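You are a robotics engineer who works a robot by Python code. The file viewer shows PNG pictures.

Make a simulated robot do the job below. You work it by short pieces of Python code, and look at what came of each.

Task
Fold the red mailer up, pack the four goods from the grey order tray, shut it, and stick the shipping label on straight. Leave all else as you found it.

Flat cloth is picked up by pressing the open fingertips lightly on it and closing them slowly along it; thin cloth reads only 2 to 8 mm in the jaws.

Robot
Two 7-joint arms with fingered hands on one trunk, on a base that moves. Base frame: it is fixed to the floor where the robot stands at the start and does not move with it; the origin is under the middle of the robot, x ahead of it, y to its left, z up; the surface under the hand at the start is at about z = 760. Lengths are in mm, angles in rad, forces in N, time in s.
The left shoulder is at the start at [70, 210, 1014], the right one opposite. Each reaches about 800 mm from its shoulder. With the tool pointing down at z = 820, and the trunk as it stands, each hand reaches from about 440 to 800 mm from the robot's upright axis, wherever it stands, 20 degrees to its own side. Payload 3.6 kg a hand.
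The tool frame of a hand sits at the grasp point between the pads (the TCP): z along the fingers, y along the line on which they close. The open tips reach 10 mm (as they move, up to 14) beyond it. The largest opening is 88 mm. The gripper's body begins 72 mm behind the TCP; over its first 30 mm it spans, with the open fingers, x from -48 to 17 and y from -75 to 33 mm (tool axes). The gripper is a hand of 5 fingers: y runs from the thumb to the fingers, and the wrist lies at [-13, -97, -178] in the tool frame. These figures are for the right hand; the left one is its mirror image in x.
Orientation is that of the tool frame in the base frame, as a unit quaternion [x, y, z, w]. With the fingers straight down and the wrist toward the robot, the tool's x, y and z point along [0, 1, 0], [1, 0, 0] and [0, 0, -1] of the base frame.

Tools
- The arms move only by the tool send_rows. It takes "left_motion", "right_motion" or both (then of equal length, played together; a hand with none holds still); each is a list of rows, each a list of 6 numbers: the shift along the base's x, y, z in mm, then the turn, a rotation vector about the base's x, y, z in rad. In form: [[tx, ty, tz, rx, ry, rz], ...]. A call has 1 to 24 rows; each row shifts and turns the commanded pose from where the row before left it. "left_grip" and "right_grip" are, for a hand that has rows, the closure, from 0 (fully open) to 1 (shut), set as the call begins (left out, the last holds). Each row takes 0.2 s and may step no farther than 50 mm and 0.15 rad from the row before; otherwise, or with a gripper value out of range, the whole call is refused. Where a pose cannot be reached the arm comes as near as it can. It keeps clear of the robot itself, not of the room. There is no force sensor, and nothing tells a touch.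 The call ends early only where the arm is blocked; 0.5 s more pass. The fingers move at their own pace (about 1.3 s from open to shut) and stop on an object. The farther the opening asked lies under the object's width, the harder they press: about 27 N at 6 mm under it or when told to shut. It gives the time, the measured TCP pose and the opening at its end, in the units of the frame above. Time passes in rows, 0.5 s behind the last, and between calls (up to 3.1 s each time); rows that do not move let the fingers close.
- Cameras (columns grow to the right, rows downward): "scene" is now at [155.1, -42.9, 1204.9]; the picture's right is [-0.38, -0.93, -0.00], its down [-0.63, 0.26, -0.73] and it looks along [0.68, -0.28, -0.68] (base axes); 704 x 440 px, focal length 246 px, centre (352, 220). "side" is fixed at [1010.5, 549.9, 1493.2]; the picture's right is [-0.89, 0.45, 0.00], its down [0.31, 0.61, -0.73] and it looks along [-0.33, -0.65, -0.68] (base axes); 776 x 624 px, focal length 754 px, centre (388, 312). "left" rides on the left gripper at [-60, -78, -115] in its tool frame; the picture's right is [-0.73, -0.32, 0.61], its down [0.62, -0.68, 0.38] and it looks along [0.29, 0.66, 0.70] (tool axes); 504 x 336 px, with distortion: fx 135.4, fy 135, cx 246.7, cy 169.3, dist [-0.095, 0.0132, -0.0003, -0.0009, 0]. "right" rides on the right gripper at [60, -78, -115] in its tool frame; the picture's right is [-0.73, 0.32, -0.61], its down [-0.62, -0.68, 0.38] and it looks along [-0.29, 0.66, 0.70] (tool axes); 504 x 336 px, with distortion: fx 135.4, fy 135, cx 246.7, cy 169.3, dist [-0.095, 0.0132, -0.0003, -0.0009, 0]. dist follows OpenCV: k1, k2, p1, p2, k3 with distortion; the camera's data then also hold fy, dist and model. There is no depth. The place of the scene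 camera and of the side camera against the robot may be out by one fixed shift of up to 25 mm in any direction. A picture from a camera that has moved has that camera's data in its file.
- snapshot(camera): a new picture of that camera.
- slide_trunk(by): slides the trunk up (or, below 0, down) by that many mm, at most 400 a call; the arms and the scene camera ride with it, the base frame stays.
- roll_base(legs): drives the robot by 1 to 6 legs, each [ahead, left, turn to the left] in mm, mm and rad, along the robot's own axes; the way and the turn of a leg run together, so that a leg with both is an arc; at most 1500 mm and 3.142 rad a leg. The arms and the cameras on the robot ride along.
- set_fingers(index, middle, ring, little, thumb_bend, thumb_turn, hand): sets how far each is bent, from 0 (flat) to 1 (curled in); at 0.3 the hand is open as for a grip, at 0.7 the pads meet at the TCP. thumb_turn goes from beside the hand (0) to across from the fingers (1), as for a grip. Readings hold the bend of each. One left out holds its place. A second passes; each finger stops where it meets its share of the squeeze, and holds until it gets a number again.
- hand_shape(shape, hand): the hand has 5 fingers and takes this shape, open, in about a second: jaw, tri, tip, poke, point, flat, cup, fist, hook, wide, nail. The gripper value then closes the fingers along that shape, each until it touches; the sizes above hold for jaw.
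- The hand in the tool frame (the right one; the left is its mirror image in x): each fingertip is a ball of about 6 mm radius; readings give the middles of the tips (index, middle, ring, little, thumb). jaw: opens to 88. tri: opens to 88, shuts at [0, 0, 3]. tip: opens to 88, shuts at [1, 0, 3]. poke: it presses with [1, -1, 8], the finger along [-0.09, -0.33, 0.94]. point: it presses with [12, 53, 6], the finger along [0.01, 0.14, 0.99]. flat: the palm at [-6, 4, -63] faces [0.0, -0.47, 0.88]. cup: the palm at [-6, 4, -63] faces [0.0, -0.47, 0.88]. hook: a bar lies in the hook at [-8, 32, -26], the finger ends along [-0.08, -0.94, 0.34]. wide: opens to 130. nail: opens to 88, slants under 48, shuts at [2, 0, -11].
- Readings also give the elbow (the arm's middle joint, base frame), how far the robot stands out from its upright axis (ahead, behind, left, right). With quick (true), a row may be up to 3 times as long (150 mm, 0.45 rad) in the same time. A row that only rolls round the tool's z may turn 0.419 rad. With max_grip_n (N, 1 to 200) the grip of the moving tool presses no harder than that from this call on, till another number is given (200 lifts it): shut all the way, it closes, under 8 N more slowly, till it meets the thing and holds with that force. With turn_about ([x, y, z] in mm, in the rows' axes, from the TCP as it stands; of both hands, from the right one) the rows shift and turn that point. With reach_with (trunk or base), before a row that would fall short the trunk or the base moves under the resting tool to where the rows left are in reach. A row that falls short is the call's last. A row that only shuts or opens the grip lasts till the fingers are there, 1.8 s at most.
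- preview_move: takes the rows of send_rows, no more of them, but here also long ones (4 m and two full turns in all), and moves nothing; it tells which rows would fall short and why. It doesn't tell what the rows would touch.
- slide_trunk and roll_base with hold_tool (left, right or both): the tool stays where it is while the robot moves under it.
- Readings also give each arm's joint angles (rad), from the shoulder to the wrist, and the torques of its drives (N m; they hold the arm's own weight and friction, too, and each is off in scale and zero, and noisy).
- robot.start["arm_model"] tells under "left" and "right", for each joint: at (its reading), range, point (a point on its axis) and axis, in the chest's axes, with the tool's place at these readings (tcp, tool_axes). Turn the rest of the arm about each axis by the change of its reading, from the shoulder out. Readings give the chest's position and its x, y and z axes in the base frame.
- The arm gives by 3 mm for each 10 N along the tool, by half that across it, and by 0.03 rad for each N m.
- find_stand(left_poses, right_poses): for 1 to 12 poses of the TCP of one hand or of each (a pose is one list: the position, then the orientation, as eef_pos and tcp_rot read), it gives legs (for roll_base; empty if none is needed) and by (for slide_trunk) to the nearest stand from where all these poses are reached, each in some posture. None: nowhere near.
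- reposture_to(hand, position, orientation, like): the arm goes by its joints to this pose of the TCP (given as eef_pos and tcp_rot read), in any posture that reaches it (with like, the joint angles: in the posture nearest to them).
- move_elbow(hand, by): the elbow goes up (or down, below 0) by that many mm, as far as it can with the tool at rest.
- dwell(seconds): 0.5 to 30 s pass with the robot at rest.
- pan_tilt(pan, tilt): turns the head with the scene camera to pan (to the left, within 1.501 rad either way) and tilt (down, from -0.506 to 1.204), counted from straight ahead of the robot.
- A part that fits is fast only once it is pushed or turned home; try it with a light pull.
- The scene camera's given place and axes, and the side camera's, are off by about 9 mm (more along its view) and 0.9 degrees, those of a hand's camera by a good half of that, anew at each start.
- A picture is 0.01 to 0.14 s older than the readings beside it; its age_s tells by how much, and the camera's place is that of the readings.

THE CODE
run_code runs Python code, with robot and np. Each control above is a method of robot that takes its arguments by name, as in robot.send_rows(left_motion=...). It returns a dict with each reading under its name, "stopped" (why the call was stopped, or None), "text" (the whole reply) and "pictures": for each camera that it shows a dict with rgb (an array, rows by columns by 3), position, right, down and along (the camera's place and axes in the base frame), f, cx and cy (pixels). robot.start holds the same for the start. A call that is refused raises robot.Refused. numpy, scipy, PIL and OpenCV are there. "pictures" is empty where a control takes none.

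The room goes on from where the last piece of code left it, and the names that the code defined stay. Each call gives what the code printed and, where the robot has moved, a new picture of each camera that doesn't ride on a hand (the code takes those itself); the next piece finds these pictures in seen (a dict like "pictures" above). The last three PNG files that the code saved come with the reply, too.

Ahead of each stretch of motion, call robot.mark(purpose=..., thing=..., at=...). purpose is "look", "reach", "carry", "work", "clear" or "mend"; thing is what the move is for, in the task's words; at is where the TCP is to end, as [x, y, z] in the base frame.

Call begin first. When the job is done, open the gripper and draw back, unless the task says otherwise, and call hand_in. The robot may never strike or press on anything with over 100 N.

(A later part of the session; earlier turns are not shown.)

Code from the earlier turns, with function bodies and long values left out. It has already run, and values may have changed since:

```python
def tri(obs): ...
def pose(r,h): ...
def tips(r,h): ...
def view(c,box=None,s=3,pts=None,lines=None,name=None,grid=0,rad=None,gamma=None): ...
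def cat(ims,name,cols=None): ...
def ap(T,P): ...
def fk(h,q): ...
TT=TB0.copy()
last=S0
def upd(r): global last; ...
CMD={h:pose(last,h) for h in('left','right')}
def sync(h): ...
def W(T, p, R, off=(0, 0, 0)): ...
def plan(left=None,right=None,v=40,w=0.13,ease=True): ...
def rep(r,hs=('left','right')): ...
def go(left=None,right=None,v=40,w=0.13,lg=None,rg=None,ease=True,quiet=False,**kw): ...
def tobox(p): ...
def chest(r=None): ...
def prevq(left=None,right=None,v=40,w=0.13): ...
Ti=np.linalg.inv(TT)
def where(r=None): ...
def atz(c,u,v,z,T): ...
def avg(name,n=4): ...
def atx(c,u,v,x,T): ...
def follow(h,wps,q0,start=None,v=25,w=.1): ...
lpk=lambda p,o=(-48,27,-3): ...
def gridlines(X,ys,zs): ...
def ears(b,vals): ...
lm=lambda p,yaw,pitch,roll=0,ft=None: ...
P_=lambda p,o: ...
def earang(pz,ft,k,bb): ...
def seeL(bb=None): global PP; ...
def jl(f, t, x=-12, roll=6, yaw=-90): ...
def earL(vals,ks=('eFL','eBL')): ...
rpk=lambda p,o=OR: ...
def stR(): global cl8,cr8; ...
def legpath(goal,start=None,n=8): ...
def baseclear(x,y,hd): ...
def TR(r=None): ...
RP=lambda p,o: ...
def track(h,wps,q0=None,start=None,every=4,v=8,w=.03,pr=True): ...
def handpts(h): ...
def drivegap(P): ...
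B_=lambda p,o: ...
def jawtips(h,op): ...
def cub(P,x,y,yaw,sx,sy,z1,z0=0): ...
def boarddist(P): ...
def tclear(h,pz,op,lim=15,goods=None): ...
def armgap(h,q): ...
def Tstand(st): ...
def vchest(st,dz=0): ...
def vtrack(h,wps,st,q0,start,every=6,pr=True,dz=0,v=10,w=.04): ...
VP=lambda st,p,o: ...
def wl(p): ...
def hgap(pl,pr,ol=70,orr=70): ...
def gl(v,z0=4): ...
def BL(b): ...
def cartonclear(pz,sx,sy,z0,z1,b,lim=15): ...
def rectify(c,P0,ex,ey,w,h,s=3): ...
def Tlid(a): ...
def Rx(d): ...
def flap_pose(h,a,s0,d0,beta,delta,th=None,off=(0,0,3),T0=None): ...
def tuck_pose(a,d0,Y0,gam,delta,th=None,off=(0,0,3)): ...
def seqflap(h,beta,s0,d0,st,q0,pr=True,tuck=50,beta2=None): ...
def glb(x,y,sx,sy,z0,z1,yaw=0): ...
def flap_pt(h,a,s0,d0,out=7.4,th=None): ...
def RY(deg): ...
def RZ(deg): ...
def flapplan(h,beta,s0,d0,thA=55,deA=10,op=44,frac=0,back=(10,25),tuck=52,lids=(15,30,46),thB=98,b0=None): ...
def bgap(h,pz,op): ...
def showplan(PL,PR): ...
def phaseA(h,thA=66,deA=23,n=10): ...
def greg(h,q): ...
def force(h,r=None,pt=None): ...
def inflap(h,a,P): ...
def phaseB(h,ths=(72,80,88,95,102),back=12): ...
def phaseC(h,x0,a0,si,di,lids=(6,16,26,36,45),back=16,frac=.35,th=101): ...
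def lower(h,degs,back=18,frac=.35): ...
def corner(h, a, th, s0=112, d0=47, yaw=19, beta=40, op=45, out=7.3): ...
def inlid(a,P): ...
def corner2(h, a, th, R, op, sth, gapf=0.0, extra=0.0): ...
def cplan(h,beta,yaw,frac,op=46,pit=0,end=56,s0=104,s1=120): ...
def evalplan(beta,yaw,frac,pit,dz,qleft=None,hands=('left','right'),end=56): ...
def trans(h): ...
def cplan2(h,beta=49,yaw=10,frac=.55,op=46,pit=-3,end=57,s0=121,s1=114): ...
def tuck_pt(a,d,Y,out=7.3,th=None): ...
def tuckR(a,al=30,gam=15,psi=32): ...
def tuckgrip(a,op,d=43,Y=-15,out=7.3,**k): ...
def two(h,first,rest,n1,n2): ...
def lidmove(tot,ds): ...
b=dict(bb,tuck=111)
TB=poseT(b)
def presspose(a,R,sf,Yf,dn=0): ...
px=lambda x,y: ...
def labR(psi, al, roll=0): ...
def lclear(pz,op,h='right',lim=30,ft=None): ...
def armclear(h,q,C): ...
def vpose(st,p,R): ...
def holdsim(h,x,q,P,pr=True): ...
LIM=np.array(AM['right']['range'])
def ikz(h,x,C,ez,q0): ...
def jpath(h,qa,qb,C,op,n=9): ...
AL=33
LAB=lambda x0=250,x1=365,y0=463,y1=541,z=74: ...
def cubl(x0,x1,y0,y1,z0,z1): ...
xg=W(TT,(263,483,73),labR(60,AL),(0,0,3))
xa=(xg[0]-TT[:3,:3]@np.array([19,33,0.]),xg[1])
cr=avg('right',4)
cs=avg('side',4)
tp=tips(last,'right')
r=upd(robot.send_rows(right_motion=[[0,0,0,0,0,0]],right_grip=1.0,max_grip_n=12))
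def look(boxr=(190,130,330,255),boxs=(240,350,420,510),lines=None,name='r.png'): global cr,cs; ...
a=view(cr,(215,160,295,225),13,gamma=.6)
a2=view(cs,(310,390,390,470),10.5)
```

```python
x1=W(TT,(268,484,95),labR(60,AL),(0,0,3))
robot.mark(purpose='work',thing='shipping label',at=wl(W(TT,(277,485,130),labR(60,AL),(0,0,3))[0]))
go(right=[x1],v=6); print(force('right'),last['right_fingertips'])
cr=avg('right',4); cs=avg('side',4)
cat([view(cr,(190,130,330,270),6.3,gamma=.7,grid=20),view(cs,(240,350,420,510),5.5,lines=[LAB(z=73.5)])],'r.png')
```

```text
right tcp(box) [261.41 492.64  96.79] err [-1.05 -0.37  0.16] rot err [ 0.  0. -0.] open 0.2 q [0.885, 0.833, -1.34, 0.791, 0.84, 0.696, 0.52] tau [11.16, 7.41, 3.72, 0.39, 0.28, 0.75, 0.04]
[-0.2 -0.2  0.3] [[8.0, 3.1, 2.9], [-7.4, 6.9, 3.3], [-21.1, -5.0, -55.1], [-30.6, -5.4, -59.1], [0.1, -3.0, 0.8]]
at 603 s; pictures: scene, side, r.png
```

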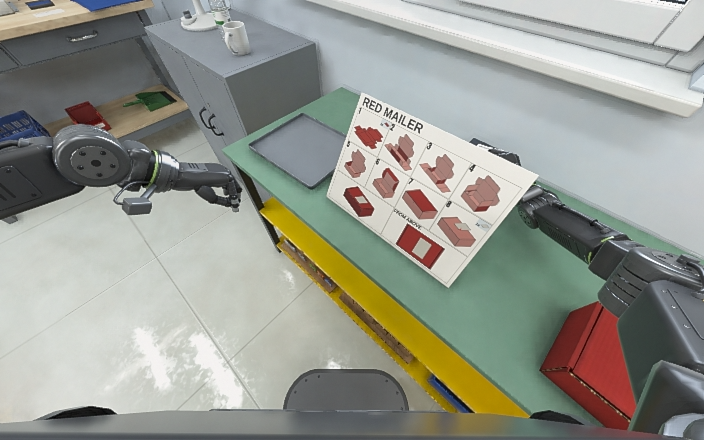

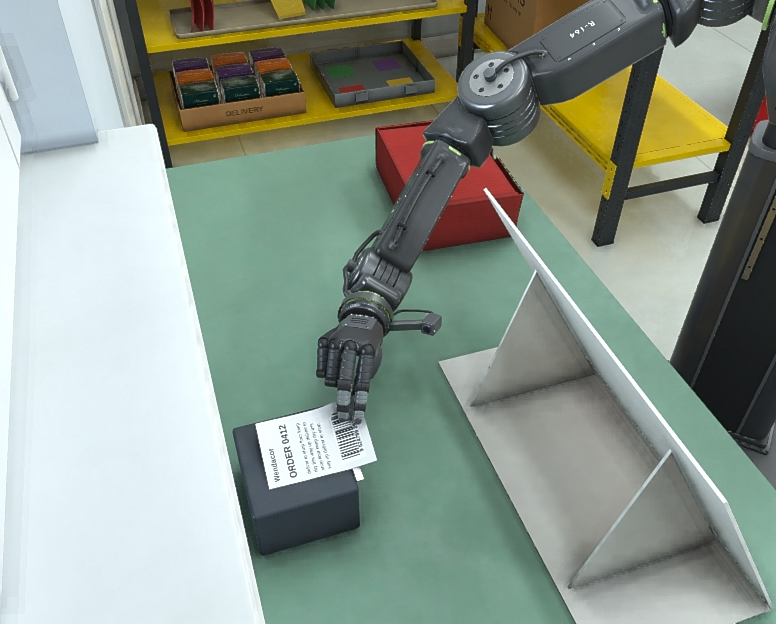

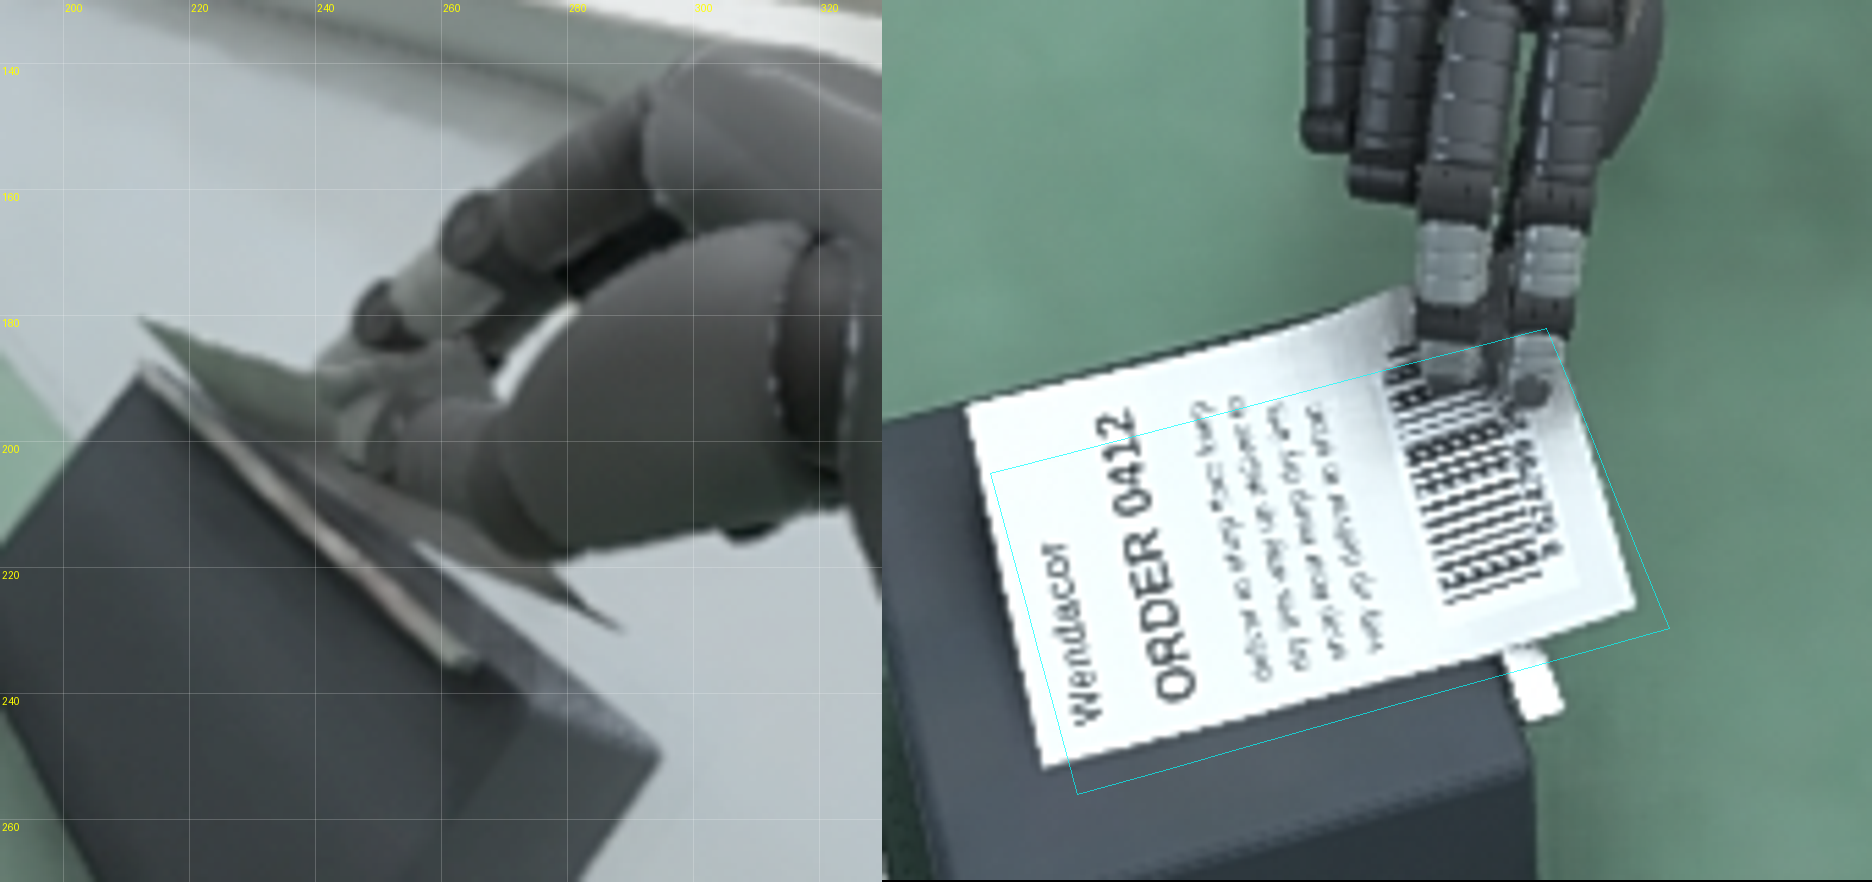

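```python
S=lambda x,y:(240+(x-882)/5.5,350+y/5.5); Rr_=lambda x,y:(190+x/6.3,130+y/6.3)
for n,a_,b_ in [('NL',S(1636,606),Rr_(137,317)),('FR',S(965,406),Rr_(625,631))]:
    X,e=tri([(cs,*a_),(cr,*b_)]); print(n,np.round(ap(Ti,X),1),np.round(e,1))
for z in (73,78,83,88): print(z,np.round(atz(cs,*S(1043,769),z,TT),1))
print(np.round(ap(Ti,tips(last,'right')),1))
```

```text
NL [257.4 538.9  82. ] [1.4 1.4]
FR [367.3 459.1  91.6] [0.4 0.4]
73 [369.9 533.1  73. ]
78 [370.1 536.6  78. ]
83 [370.3 540.1  83. ]
88 [370.6 543.6  88. ]
[[260.8 489.1  97.8]
 [275.3 483.5 100.8]
 [259.5 428.6 122.5]
 [265.9 420.7 124.3]
 [265.1 480.8  93.8]]
at 603 s; pictures: none, as the robot has not moved
```

```python
XR=lambda z,x=-44.5,y=-39,psi=61.5,al=33,roll=0: W(TB,(x,y,z),labR(psi,al,roll),(0,0,3))
def ikall(h,x,C,q0,ezs):
    out=[]
    for ez in ezs:
        q,e=ikz(h,x,C,ez,q0); mg=np.minimum(q-LIM[:,0],LIM[:,1]-q).min(); pts=fk(h,q)[2]
        out.append(f'   ez{ez} e{e:.0f} mg{mg:.2f} {np.round(q,2)} elb(chest){np.round(pts[3])} {armclear(h,q,C)}')
    return '\n'.join(out)
for st in [(-545,150,16),(-545,140,0),(-540,90,8),(-540,60,12),(-560,60,0),(-560,20,15)]:
    C=vchest(st); print(st,round(baseclear(*st)))
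    print(ikall('right',XR(92),C,np.array([0.7,1.3,-1.3,1.8,1.0,0.6,0.3]),(230,290,340)))
    print(ikall('left',P_((25,-5,90),(-45,5,0)),C,np.array(last['left_joint angles']),(330,400)))
```

```text
(-545, 150, 16) 77
   ez230 e0 mg0.54 [-0.61  0.9   0.13  1.81 -0.14  0.73  0.91] elb(chest)[ -16. -452. -169.] elb [-432. -289.  230.] board 525 box 54
   ez290 e0 mg0.54 [-0.61  1.2  -0.13  1.81  0.43  0.77  0.45] elb(chest)[  26. -494. -109.] elb [-380. -317.  290.] board 525 box 54
   ez340 e0 mg0.46 [-0.02  1.45 -0.94  1.81  0.85  0.95  0.15] elb(chest)[  84. -511.  -59.] elb [-319. -317.  340.] board 525 box 54
   ez330 e0 mg0.06 [ 1.34 -0.34 -1.79  0.94  1.27 -0.62  0.3 ] elb(chest)[339.  82. -69.] elb [-240.  323.  330.] board 204 box 122
   ez400 e4 mg0.00 [ 1.56 -0.4  -2.14  0.98  1.6  -0.39  0.4 ] elb(chest)[341.  69. -17.] elb [-235.  311.  381.] board 213 box 122
(-545, 140, 0) 102
   ez230 e0 mg0.78 [ 0.19  1.02 -0.75  1.71  0.06  0.63  0.79] elb(chest)[ 123. -461. -169.] elb [-419. -321.  230.] board 525 box 54
   ez290 e0 mg0.68 [ 0.76  1.15 -1.53  1.71  0.66  0.74  0.34] elb(chest)[ 174. -477. -109.] elb [-367. -337.  290.] board 525 box 54
   ez340 e0 mg0.28 [ 1.32  1.06 -2.28  1.71  1.06  0.95  0.09] elb(chest)[ 229. -465.  -59.] elb [-312. -325.  340.] board 525 box 54
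   ez330 e0 mg0.52 [ 1.36  0.12 -1.74  1.38  0.95 -0.71  0.68] elb(chest)[368. 219. -69.] elb [-175.  360.  330.] board 168 box 122
   ez400 e0 mg0.42 [ 1.62  0.02 -2.12  1.38  1.05 -0.46  0.97] elb(chest)[375. 192.   1.] elb [-168.  333.  400.] board 190 box 122
(-540, 90, 8) 83
   ez230 e0 mg0.65 [-0.09  1.04 -0.54  1.87  0.2   0.52  0.58] elb(chest)[  77. -466. -169.] elb [-395. -361.  230.] board 525 box 54
   ez290 e0 mg0.65 [ 0.5   1.23 -1.32  1.87  0.84  0.68  0.08] elb(chest)[ 136. -489. -109.] elb [-334. -375.  290.] board 525 box 54
   ez340 e0 mg0.29 [ 1.27  1.16 -2.28  1.87  1.2   0.94 -0.13] elb(chest)[ 199. -482.  -59.] elb [-272. -359.  340.] board 525 box 54
   ez330 e0 mg0.48 [ 1.36  0.08 -1.75  1.37  1.04 -0.67  0.53] elb(chest)[368. 207. -69.] elb [-202.  347.  330.] board 184 box 122
   ez400 e0 mg0.38 [ 1.62 -0.02 -2.12  1.37  1.17 -0.4   0.79] elb(chest)[374. 180.   1.] elb [-192.  321.  400.] board 202 box 122
(-540, 60, 12) 77
   ez230 e0 mg0.59 [-0.18  1.04 -0.49  1.93  0.34  0.47  0.41] elb(chest)[  63. -466. -169.] elb [-377. -383.  230.] board 525 box 54
   ez290 e0 mg0.59 [ 0.42  1.25 -1.28  1.93  0.98  0.68 -0.08] elb(chest)[ 126. -491. -109.] elb [-310. -394.  290.] board 525 box 54
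   ez340 e0 mg0.26 [ 1.27  1.17 -2.31  1.93  1.31  0.96 -0.25] elb(chest)[ 194. -484.  -59.] elb [-245. -372.  340.] board 525 box 54
   ez330 e0 mg0.47 [ 1.36  0.07 -1.75  1.36  1.12 -0.64  0.42] elb(chest)[368. 204. -69.] elb [-221.  337.  330.] board 194 box 122
   ez400 e0 mg0.37 [ 1.62 -0.03 -2.12  1.36  1.28 -0.37  0.65] elb(chest)[374. 176.   1.] elb [-209.  311.  400.] board 210 box 122
(-560, 60, 0) 117
   ez230 e0 mg0.77 [ 0.52  0.94 -1.17  1.75  0.47  0.47  0.4 ] elb(chest)[ 178. -442. -169.] elb [-378. -382.  230.] board 525 box 54
   ez290 e0 mg0.72 [ 1.02  0.96 -1.85  1.75  1.06  0.69 -0.01] elb(chest)[ 234. -445. -109.] elb [-322. -385.  290.] board 525 box 54
   ez340 e0 mg0.19 [ 1.4   0.82 -2.38  1.75  1.38  0.96 -0.14] elb(chest)[ 285. -420.  -59.] elb [-271. -359.  340.] board 525 box 54
   ez330 e0 mg0.74 [ 1.35  0.34 -1.72  1.51  1.01 -0.67  0.55] elb(chest)[358. 288. -69.] elb [-200.  348.  330.] board 183 box 122
   ez400 e0 mg0.46 [ 1.62  0.25 -2.11  1.51  1.06 -0.42  0.83] elb(chest)[372. 264.   1.] elb [-187.  324.  400.] board 200 box 122
(-560, 20, 15) 93
   ez230 e0 mg0.59 [-0.03  1.04 -0.66  1.92  0.64  0.43  0.14] elb(chest)[  86. -466. -169.] elb [-353. -407.  230.] board 525 box 54
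   ez290 e0 mg0.59 [ 0.63  1.2  -1.5   1.92  1.19  0.7  -0.24] elb(chest)[ 150. -485. -109.] elb [-285. -409.  290.] board 525 box 54
   ez340 e0 mg0.21 [ 1.32  1.09 -2.36  1.92  1.46  1.   -0.34] elb(chest)[ 217. -472.  -59.] elb [-224. -379.  340.] board 525 box 54
   ez330 e0 mg0.46 [ 1.36  0.06 -1.74  1.26  1.3  -0.61  0.18] elb(chest)[368. 202. -69.] elb [-255.  311.  330.] board 212 box 122
   ez400 e0 mg0.36 [ 1.63 -0.04 -2.15  1.26  1.64 -0.31  0.25] elb(chest)[374. 174.   1.] elb [-242.  286.  400.] board 223 box 122
at 603 s; pictures: none, as the robot has not moved
```

```python
stP=(-545,125,7)
xl1=W(TT,(258,476,125),labR(61,AL),(0,0,3)); xl2=W(TT,(205,450,152),labR(68,AL),(0,0,3))
q2,_,_=track('right',[xl1,xl2],every=6); print(armclear('right',q2,chest()),lclear(xl2,2,lim=80),prevq(right=[xl1,xl2],v=20))
lg_,Pg=legpath(stP,n=10); print(lg_,[round(baseclear(*p)) for p in Pg])
Tr=np.linalg.inv(TR()); hr=(ap(Tr,xl2[0]),Tr[:3,:3]@xl2[1]); pl=CMD['left']; hl=(ap(Tr,pl[0]),Tr[:3,:3]@pl[1])
for p in Pg:
    T=Tstand(p); a=(ap(T,hr[0]),T[:3,:3]@hr[1]); l=(ap(T,hl[0]),T[:3,:3]@hl[1])
    print(np.round(p),np.round(ap(Ti,a[0])),armclear('right',q2,vchest(p)),lclear(a,2,lim=60),'| L',np.round(ap(Ti,l[0])),bgap('left',l,0))
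print(vtrack('right',[XR(125),XR(92)],stP,q2,a))
for o in [(-60,20,0),(-45,5,0)]:
    print(o,vtrack('left',[P_((0,150,170),o),P_((25,-5,90),o),P_((55,-55,90),o),P_((-55,-55,90),o)],stP,last['left_joint angles'],l,every=12),hgap(P_((25,-5,88),o),XR(92),0,20))
```

```text
0 [ 688. -387.  104.] ep  0 mg 0.73 [ 0.89  0.85 -1.34  0.82  0.84  0.68  0.53]
6 [ 660. -382.  135.] ep  0 mg 0.80 [ 0.87  1.02 -1.32  1.09  0.87  0.62  0.48]
12 [ 621. -371.  154.] ep  0 mg 0.79 [ 0.85  1.16 -1.32  1.3   0.86  0.63  0.49]
elb [-47.  78. 308.] board 90 box 94 board:cam 58 6 rows: every row is in reach
[-113.53730748204379, -154.9092470747336, -0.6073745796940266] [29, 26, 26, 28, 33, 39, 49, 60, 73, 89]
[-506.  310.   42.] [204. 448. 154.] elb [-47.  78. 308.] board 90 box 94 board:cam 58 | L [-323.  767.  193.] 283
[-505.  289.   38.] [213. 378. 154.] elb [-62.  26. 308.] board 141 box 68  | L [-291.  732.  193.] 256
[-505.  267.   34.] [217. 308. 154.] elb [-81. -25. 308.] board 195 box 54 box:wristj 59 | L [-262.  695.  193.] 230
[-506.  246.   30.] [217. 238. 154.] elb [-103.  -74.  308.] board 252 box 50 box:cam 46 | L [-235.  657.  193.] 206
[-509.  225.   26.] [212. 168. 154.] elb [-128. -121.  308.] board 310 box 43 box:cam 46 | L [-211.  616.  193.] 184
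[-514.  204.   22.] [202.  99. 154.] elb [-157. -167.  308.] board 367 box 37 box:wristj 42 | L [-190.  575.  193.] 165
[-520.  184.   19.] [187.  30. 154.] elb [-189. -211.  308.] board 425 box 33 box:wristj 37 | L [-171.  531.  193.] 148
[-527.  164.   15.] [168. -37. 154.] elb [-223. -253.  308.] board 482 box 49 box:cam 46 | L [-156.  487.  193.] 134
[-535.  144.   11.] [ 145. -103.  154.] elb [-260. -292.  308.] board 538 box 89 box:cam 54 | L [-143.  442.  193.] 123
[-545.  125.    7.] [ 117. -167.  154.] elb [-300. -328.  308.] board 594 box 137  | L [-134.  396.  193.] 115
0 [ 152. -161.  153.] ep  0 mg 0.78 [ 0.84  1.18 -1.32  1.33  0.86  0.63  0.47] elb [-247. -359.  309.]
6 [ 102. -130.  146.] ep  0 mg 0.75 [ 0.77  1.25 -1.33  1.51  0.88  0.66  0.39] elb [-265. -373.  316.]
12 [  52. -100.  139.] ep  0 mg 0.73 [ 0.71  1.3  -1.35  1.66  0.87  0.69  0.33] elb [-278. -381.  321.]
18 [  2. -70. 133.] ep  0 mg 0.71 [ 0.67  1.33 -1.38  1.79  0.85  0.71  0.27] elb [-287. -386.  324.]
24 [-46. -41. 123.] ep  0 mg 0.62 [ 0.63  1.33 -1.41  1.89  0.81  0.72  0.21] elb [-291. -388.  322.]
27 [-46. -41.  94.] ep  0 mg 0.65 [ 0.6   1.27 -1.43  1.8   0.79  0.77  0.19] elb [-285. -379.  304.]
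(array([ 0.6 ,  1.27, -1.43,  1.8 ,  0.79,  0.77,  0.19]), np.float64(0.0), np.float64(0.62), np.float64(0.63))
0 [-126.  369.  192.] ep  0 mg 0.40 [ 1.63  1.32 -1.78  2.11  1.72 -0.71 -0.16] elb [-448.  603.  399.]
12 [-67. 266. 181.] ep  0 mg 0.52 [ 1.56  0.98 -1.78  2.    1.63 -0.52 -0.11] elb [-351.  571.  391.]
24 [ -7. 162. 171.] ep  0 mg 0.77 [ 1.46  0.64 -1.71  1.74  1.69 -0.41 -0.28] elb [-269.  507.  366.]
36 [ 15.  57. 122.] ep  0 mg 0.71 [ 1.4   0.31 -1.79  1.5   1.45 -0.3  -0.03] elb [-217.  420.  341.]
48 [ 50. -47.  90.] ep  0 mg 0.32 [ 1.27 -0.08 -1.73  1.02  1.62 -0.32 -0.28] elb [-200.  303.  305.]
60 [-55. -55.  90.] ep  0 mg 0.50 [ 1.16  0.1  -1.67  1.56  0.68 -0.51  0.57] elb [-218.  354.  273.]
(-60, 20, 0) (array([ 1.16,  0.1 , -1.67,  1.56,  0.68, -0.51,  0.57]), np.float64(0.0), np.float64(0.28), np.float64(0.24)) 39
0 [-126.  369.  192.] ep  0 mg 0.40 [ 1.64  1.31 -1.78  2.12  1.7  -0.72 -0.14] elb [-447.  602.  400.]
12 [-67. 266. 181.] ep  0 mg 0.49 [ 1.62  0.93 -1.8   2.03  1.4  -0.66  0.26] elb [-336.  563.  403.]
24 [ -7. 162. 171.] ep  0 mg 0.74 [ 1.58  0.54 -1.78  1.77  1.27 -0.68  0.41] elb [-247.  482.  397.]
36 [ 15.  57. 122.] ep  0 mg 0.60 [ 1.47  0.19 -1.79  1.51  1.11 -0.66  0.57] elb [-201.  389.  362.]
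48 [ 50. -47.  90.] ep  0 mg 0.19 [ 1.36 -0.21 -1.78  0.97  1.23 -0.62  0.38] elb [-195.  265.  332.]
60 [-55. -55.  90.] ep  0 mg 0.33 [ 1.38 -0.07 -1.82  1.51  0.79 -0.8   0.96] elb [-192.  308.  334.]
(-45, 5, 0) (array([ 1.38, -0.07, -1.82,  1.51,  0.79, -0.8 ,  0.96]), np.float64(0.0), np.float64(0.15), np.float64(0.62)) 41
at 603 s; pictures: scene, side
```

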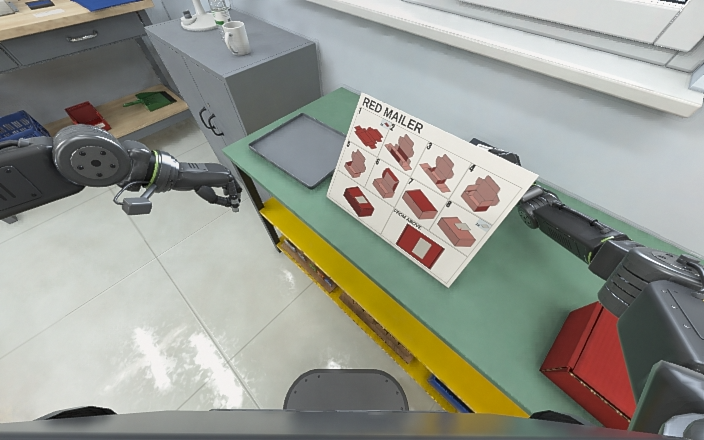

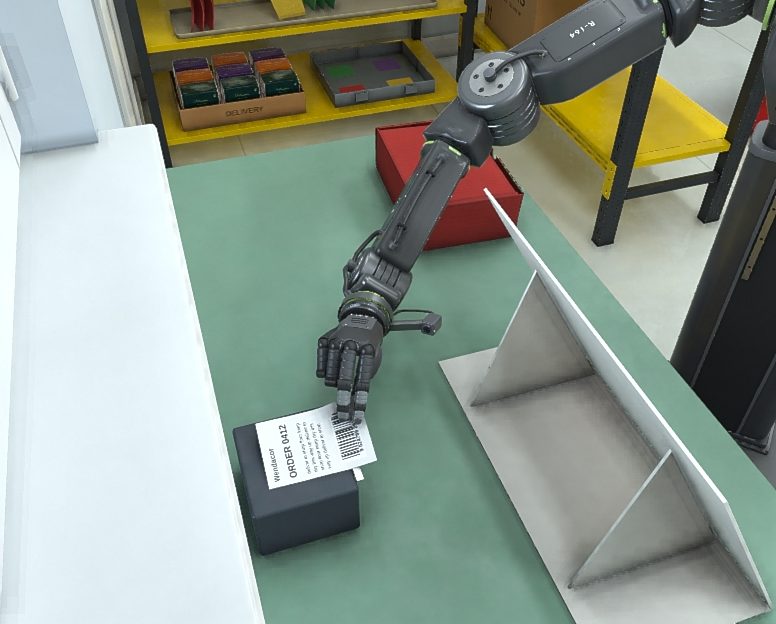

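```python
xl2=W(TT,(208,450,160),labR(68,AL),(0,0,3))
robot.mark(purpose='carry',thing='shipping label',at=wl(XR(92)[0]))
go(right=[xl1,xl2],v=18); print(force('right'),last['right_fingertips'],last['chest position'],np.round(ap(Ti,last['right_elbow'])))
cr=avg('right',4); cs=avg('side',4)
cat([view(cr,(190,130,330,270),6.3,gamma=.7,grid=20),view(cs,(260,300,440,480),4.9,grid=20)],'r.png')
```

```text
right tcp(box) [204.49 455.19 162.29] err [-0.96  0.64  0.66] rot err [-0.   -0.01  0.  ] open 0.5 q [0.845, 1.175, -1.295, 1.323, 0.843, 0.6, 0.49] tau [9.31, 8.66, 4.89, 0.21, 0.17, 0.85, 0.07]
[ 0.3  0.6 -0. ] [[8.0, 3.1, 2.9], [-7.4, 6.9, 3.3], [-20.2, -4.4, -55.0], [-30.6, -5.4, -59.1], [0.1, -3.0, 0.8]] [14.6, -10.6, 1159.7] [-46.  73. 310.]
at 605 s; pictures: scene, side, r.png
```

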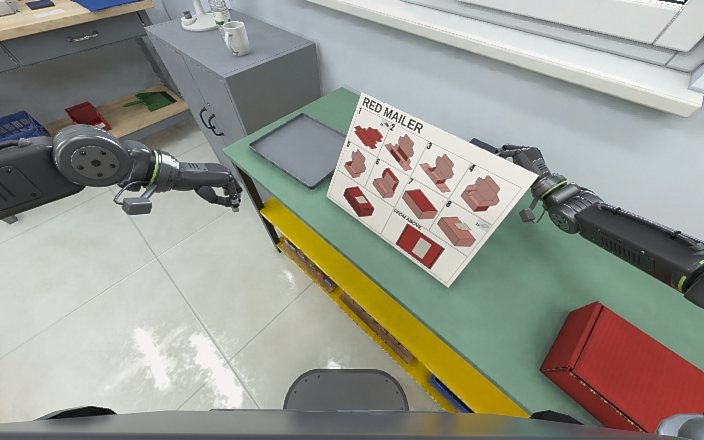

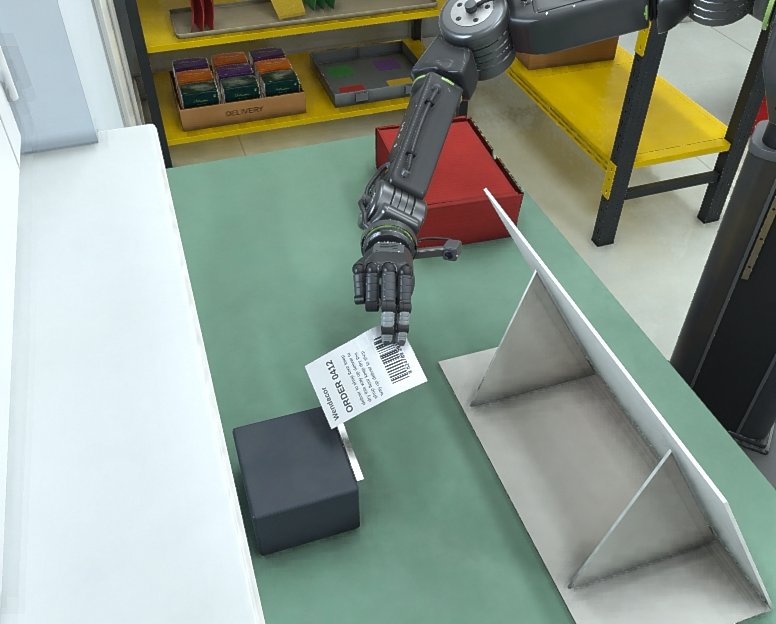

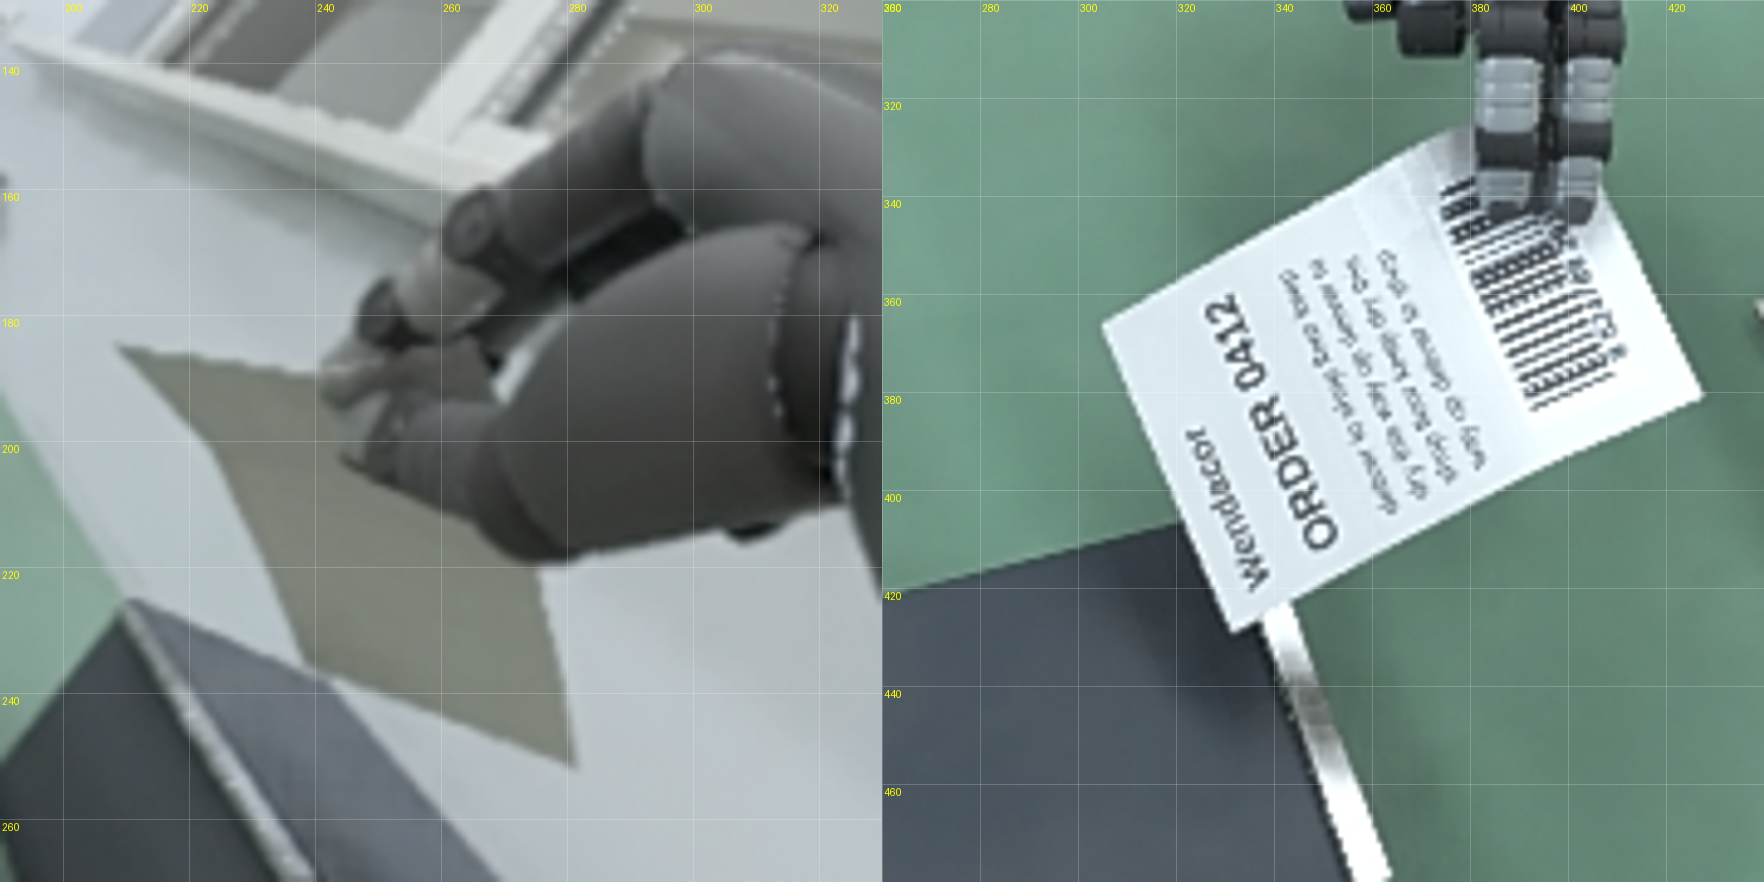

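```python
S=lambda x,y:(260+(x-882)/4.9,300+y/4.9); Rr_=lambda x,y:(190+x/6.3,130+y/6.3)
pR,RR_=pose(last,'right'); LC={}
for n,a_,b_ in [('NL',S(1704,396),Rr_(113,343)),('KL',S(1527,471),Rr_(210,447)),('FL',S(1232,634),Rr_(303,664)),('FR',S(1101,325),Rr_(578,769))]:
    X,e=tri([(cs,*a_),(cr,*b_)]); LC[n]=RR_.T@(X-pR); print(n,np.round(ap(Ti,X),1),np.round(e,1),'tool',np.round(LC[n],1))
print(np.linalg.norm(LC['FL']-LC['FR']),np.linalg.norm(LC['FL']-LC['KL']),np.linalg.norm(LC['NL']-LC['KL']))
print(np.round(ap(Ti,tips(last,'right')),1))
for psi,al,ro in [(61.5,33,0),(58,33,0),(58,25,0),(58,28,-10),(58,28,10)]:
    x_=XR(100,psi=psi,al=al,roll=ro); print(psi,al,ro,{k:wl(tobox(x_[0]+x_[1]@v)) for k,v in LC.items()})
```

```text
NL [188.9 501.2 140.4] [1.5 1.5] tool [35.9  4.9 47.4]
KL [228.2 503.7 133.2] [0.2 0.2] tool [ 0.3  8.  65.8]
FL [293.6 497.8  98.5] [0.9 0.9] tool [-62.3 -11.1 100.8]
FR [302.1 427.4 127.2] [0.7 0.7] tool [-96.7 -21.   33.1]
76.50229240330364 74.22836938597607 40.11723069812665
[[200.3 455.2 163.3]
 [215.4 451.7 166.3]
 [206.6 395.9 188.6]
 [214.8 388.3 190.1]
 [205.7 447.5 159.3]]
61.5 33 0 {'NL': [-57.0, 13.2, 79.9], 'KL': [-17.6, 11.3, 72.5], 'FL': [46.5, -2.0, 37.4], 'FR': [47.1, -73.0, 66.0]}
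58 33 0 {'NL': [-53.7, 13.9, 79.9], 'KL': [-14.6, 9.5, 72.5], 'FL': [48.6, -7.6, 37.4], 'FR': [44.8, -78.5, 66.0]}
58 25 0 {'NL': [-52.5, 15.9, 85.7], 'KL': [-12.8, 12.3, 80.7], 'FL': [52.8, -0.9, 48.6], 'FR': [47.3, -74.6, 68.2]}
58 28 -10 {'NL': [-54.7, 12.9, 77.9], 'KL': [-14.6, 12.1, 77.4], 'FL': [54.9, 0.6, 54.0], 'FR': [52.5, -70.4, 82.4]}
58 28 10 {'NL': [-50.2, 17.0, 88.9], 'KL': [-12.2, 10.6, 77.5], 'FL': [46.2, -6.0, 34.9], 'FR': [37.9, -79.9, 52.8]}
at 605 s; pictures: none, as the robot has not moved
```

```python
lg_,Pg=legpath(stP,n=10)
r=upd(robot.roll_base(legs=[lg_])); print(r['stopped'],where(),r['chest position']); sync('left'); sync('right'); rep(r); print(last['right_fingertips'])
cr=avg('right',4); cs=avg('side',4); cc=avg('scene',4); cl=avg('left',4)
pR,RR_=pose(last,'right'); LP=np.array([pR+RR_@v for v in LC.values()])
bc=dict(b); bc.update(B=92,lid=90,tuck=90)
cat([view(cr,(190,130,330,270),5,gamma=.7,pts=LP),view(cc,(260,130,520,310),4,pts=LP,lines=BL(bc))],'r.png')
```

```text
None [-545.2  127.8    6.7] [-50.7, -188.4, 1159.8]
left tcp(box) [-128.9   374.87  193.39] err [0. 0. 0.] rot err [0. 0. 0.] open 0.0 q [1.639, 1.353, -1.78, 2.126, 1.728, -0.728, -0.171] tau [8.24, -0.5, 6.89, 0.87, 0.22, 0.38, -0.03]
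right tcp(box) [ 162.15 -168.22  162.09] err [0. 0. 0.] rot err [0. 0. 0.] open 1.6 q [0.843, 1.176, -1.295, 1.323, 0.845, 0.604, 0.496] tau [8.95, 8.72, 5.27, 0.39, 0.29, 0.73, 0.07]
[[7.0, 3.0, 3.1], [-8.2, 5.9, 2.2], [-20.2, -4.4, -55.0], [-30.6, -5.4, -59.1], [-1.3, -3.5, 0.8]]
at 607 s; pictures: scene, side, r.png
```

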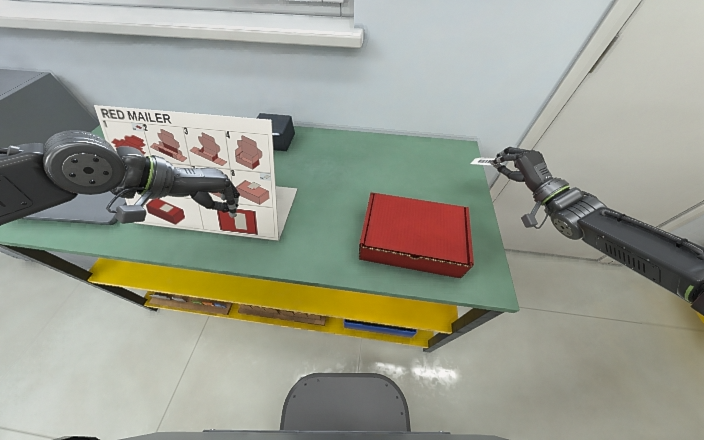

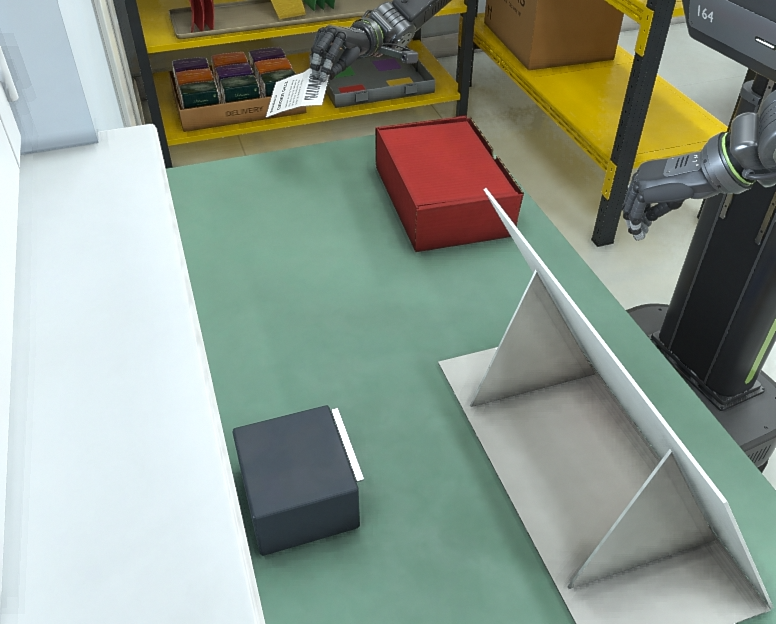

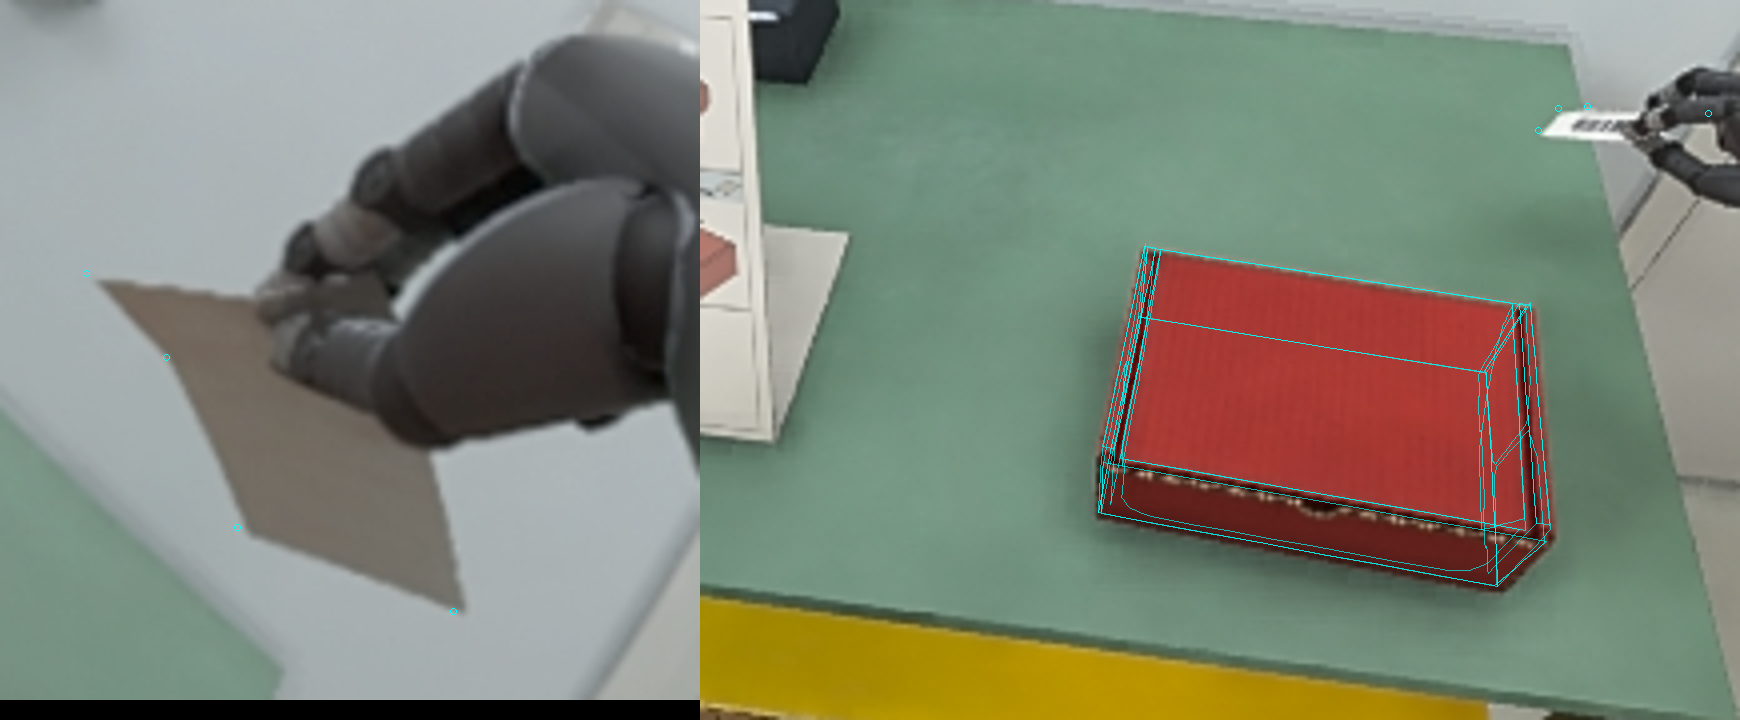

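```python
oL=(-55,10,0)
rh=XR(163,-34,-19,63); lh=P_((25,85,150),oL)
print(prevq(left=[lh],right=[rh],v=25))
print(track('right',[rh],every=10)); print(track('left',[lh],every=12))
sq=plan([lh],[rh],25)
for l_,r_ in list(zip(sq['left'],sq['right']))[::2]:
    print(np.round(tobox(l_[0])),bgap('left',l_,0),np.round(tobox(r_[0])),hgap(l_,r_,0,5),lclear(r_,2,lim=50),np.round(tobox(r_[0]+r_[1]@LC['FL'])))
print(np.round(tobox(lh[0]+lh[1]@np.array([-60,-78,-115.]))))
```

```text
15 rows: every row is in reach
0 [ 618. -368.  162.] ep  0 mg 0.81 [ 0.84  1.18 -1.3   1.34  0.84  0.6   0.49]
10 [ 565. -309.  163.] ep  0 mg 0.80 [ 0.78  1.27 -1.3   1.59  0.85  0.62  0.41]
20 [ 511. -251.  164.] ep  0 mg 0.72 [ 0.73  1.32 -1.33  1.79  0.83  0.62  0.35]
30 [ 458. -192.  165.] ep  0 mg 0.55 [ 0.71  1.34 -1.36  1.97  0.78  0.59  0.3 ]
(array([ 0.71,  1.34, -1.36,  1.97,  0.78,  0.59,  0.3 ]), np.float64(0.0), np.float64(0.55))
0 [444. 207. 192.] ep  0 mg 0.40 [ 1.64  1.32 -1.78  2.12  1.71 -0.72 -0.15]
12 [471. 118. 180.] ep  0 mg 0.46 [ 1.61  1.03 -1.8   2.05  1.51 -0.62  0.08]
24 [498.  28. 168.] ep  0 mg 0.62 [ 1.57  0.73 -1.79  1.9   1.39 -0.58  0.21]
36 [526. -62. 155.] ep  0 mg 0.79 [ 1.52  0.44 -1.77  1.65  1.39 -0.55  0.18]
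41 [537. -99. 150.] ep  0 mg 0.72 [ 1.5   0.32 -1.76  1.51  1.43 -0.54  0.11]
(array([ 1.5 ,  0.32, -1.76,  1.51,  1.43, -0.54,  0.11]), np.float64(0.0), np.float64(0.4))
[-123.  365.  192.] 109 [ 155. -163.  162.] 535  [ 255. -164.   98.]
[-101.  323.  186.] 90 [ 127. -142.  163.] 468  [ 227. -136.   98.]
[-79. 282. 179.] 81 [  99. -121.  163.] 391  [ 198. -109.   99.]
[-57. 240. 173.] 97 [  71. -100.  163.] 315  [169. -81.  99.]
[-35. 199. 167.] 119 [ 42. -79. 164.] 241  [139. -54.  99.]
[-13. 157. 161.] 136 [ 14. -58. 164.] 170  [109. -27. 100.]
[  9. 116. 155.] 140 [-14. -37. 164.] 110  [ 79.   0. 100.]
[ 25.  85. 150.] 150 [-35. -21. 165.] 82  [ 56.  20. 100.]
[-80. 130. 250.]
at 607 s; pictures: scene, side
```

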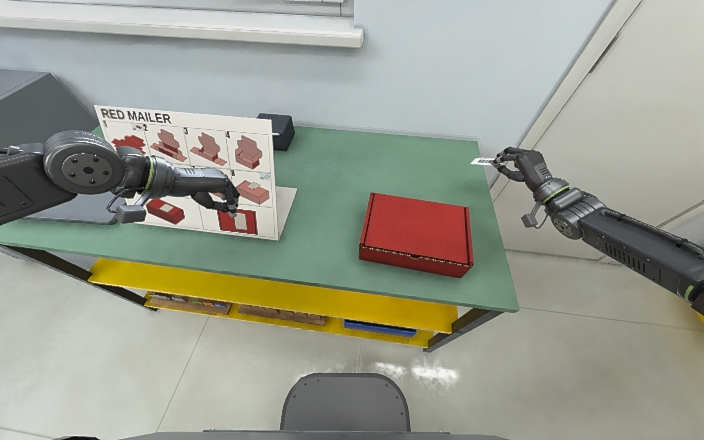

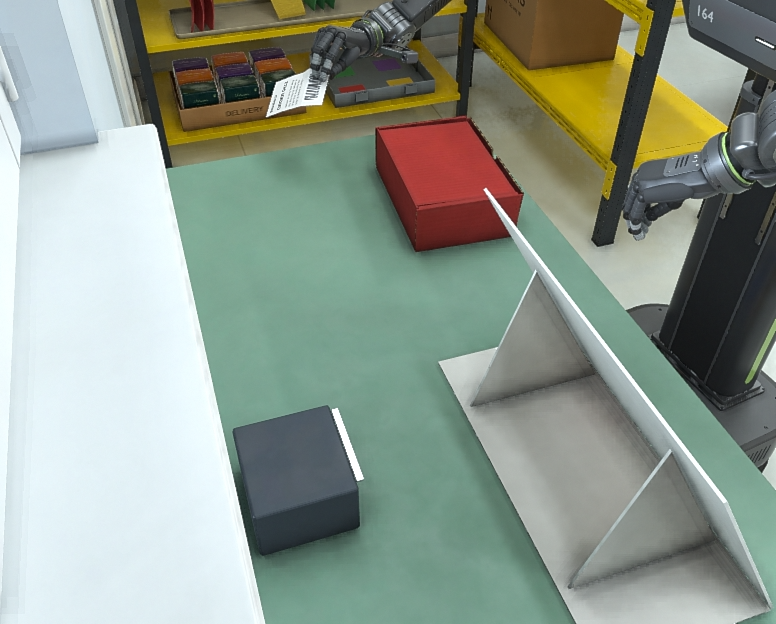

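```python
rh=XR(166,-34,-19,63); lh=P_((-22,112,172),oL)
robot.mark(purpose='carry',thing='shipping label',at=wl(XR(92)[0]))
go(left=[lh],right=[rh],v=22); print(last['right_fingertips'],last['chest position'])
def shots():
    global cr,cs,cc,cl
    cr=avg('right',4); cs=avg('side',4); cc=avg('scene',4); cl=avg('left',4)
shots(); pR,RR_=pose(last,'right'); LP=np.array([pR+RR_@v for v in LC.values()])
TG=ap(TB,np.array([[-57.5,-59,80],[57.5,-59,80],[57.5,19,80],[-57.5,19,80],[-57.5,-59,80]]))
cat([view(cr,(180,130,320,290),5,gamma=.7,pts=LP,lines=[TG],grid=20),view(cc,(350,150,490,290),6,pts=LP,lines=[TG],grid=20)],'r.png')
cat([view(cs,(360,60,540,250),4.5,pts=LP,lines=[TG],grid=20),view(cl,(120,110,340,330),4,pts=LP,lines=[TG],grid=20)],'s.png')
```

```text
left tcp(box) [-21.79 112.59 172.29] err [0.21 0.59 0.29] rot err [-0.   -0.    0.01] open 0.0 q [1.55, 0.49, -1.752, 1.805, 1.271, -0.586, 0.316] tau [14.28, -0.92, 7.81, 0.23, -0.06, 0.37, -0.02]
right tcp(box) [-35.8  -21.96 164.89] err [-0.66 -0.72 -2.74] rot err [0. 0. 0.] open 1.3 q [0.672, 1.356, -1.314, 1.986, 0.77, 0.585, 0.305] tau [6.81, 7.71, 4.57, 1.27, 0.05, 0.94, 0.12]
[[5.5, 3.2, 2.8], [-8.2, 5.9, 2.2], [-20.2, -4.4, -55.0], [-30.6, -5.4, -59.1], [-1.0, -3.8, 1.7]] [-51.5, -188.4, 1157.4]
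at 611 s; pictures: scene, side, r.png, s.png
```

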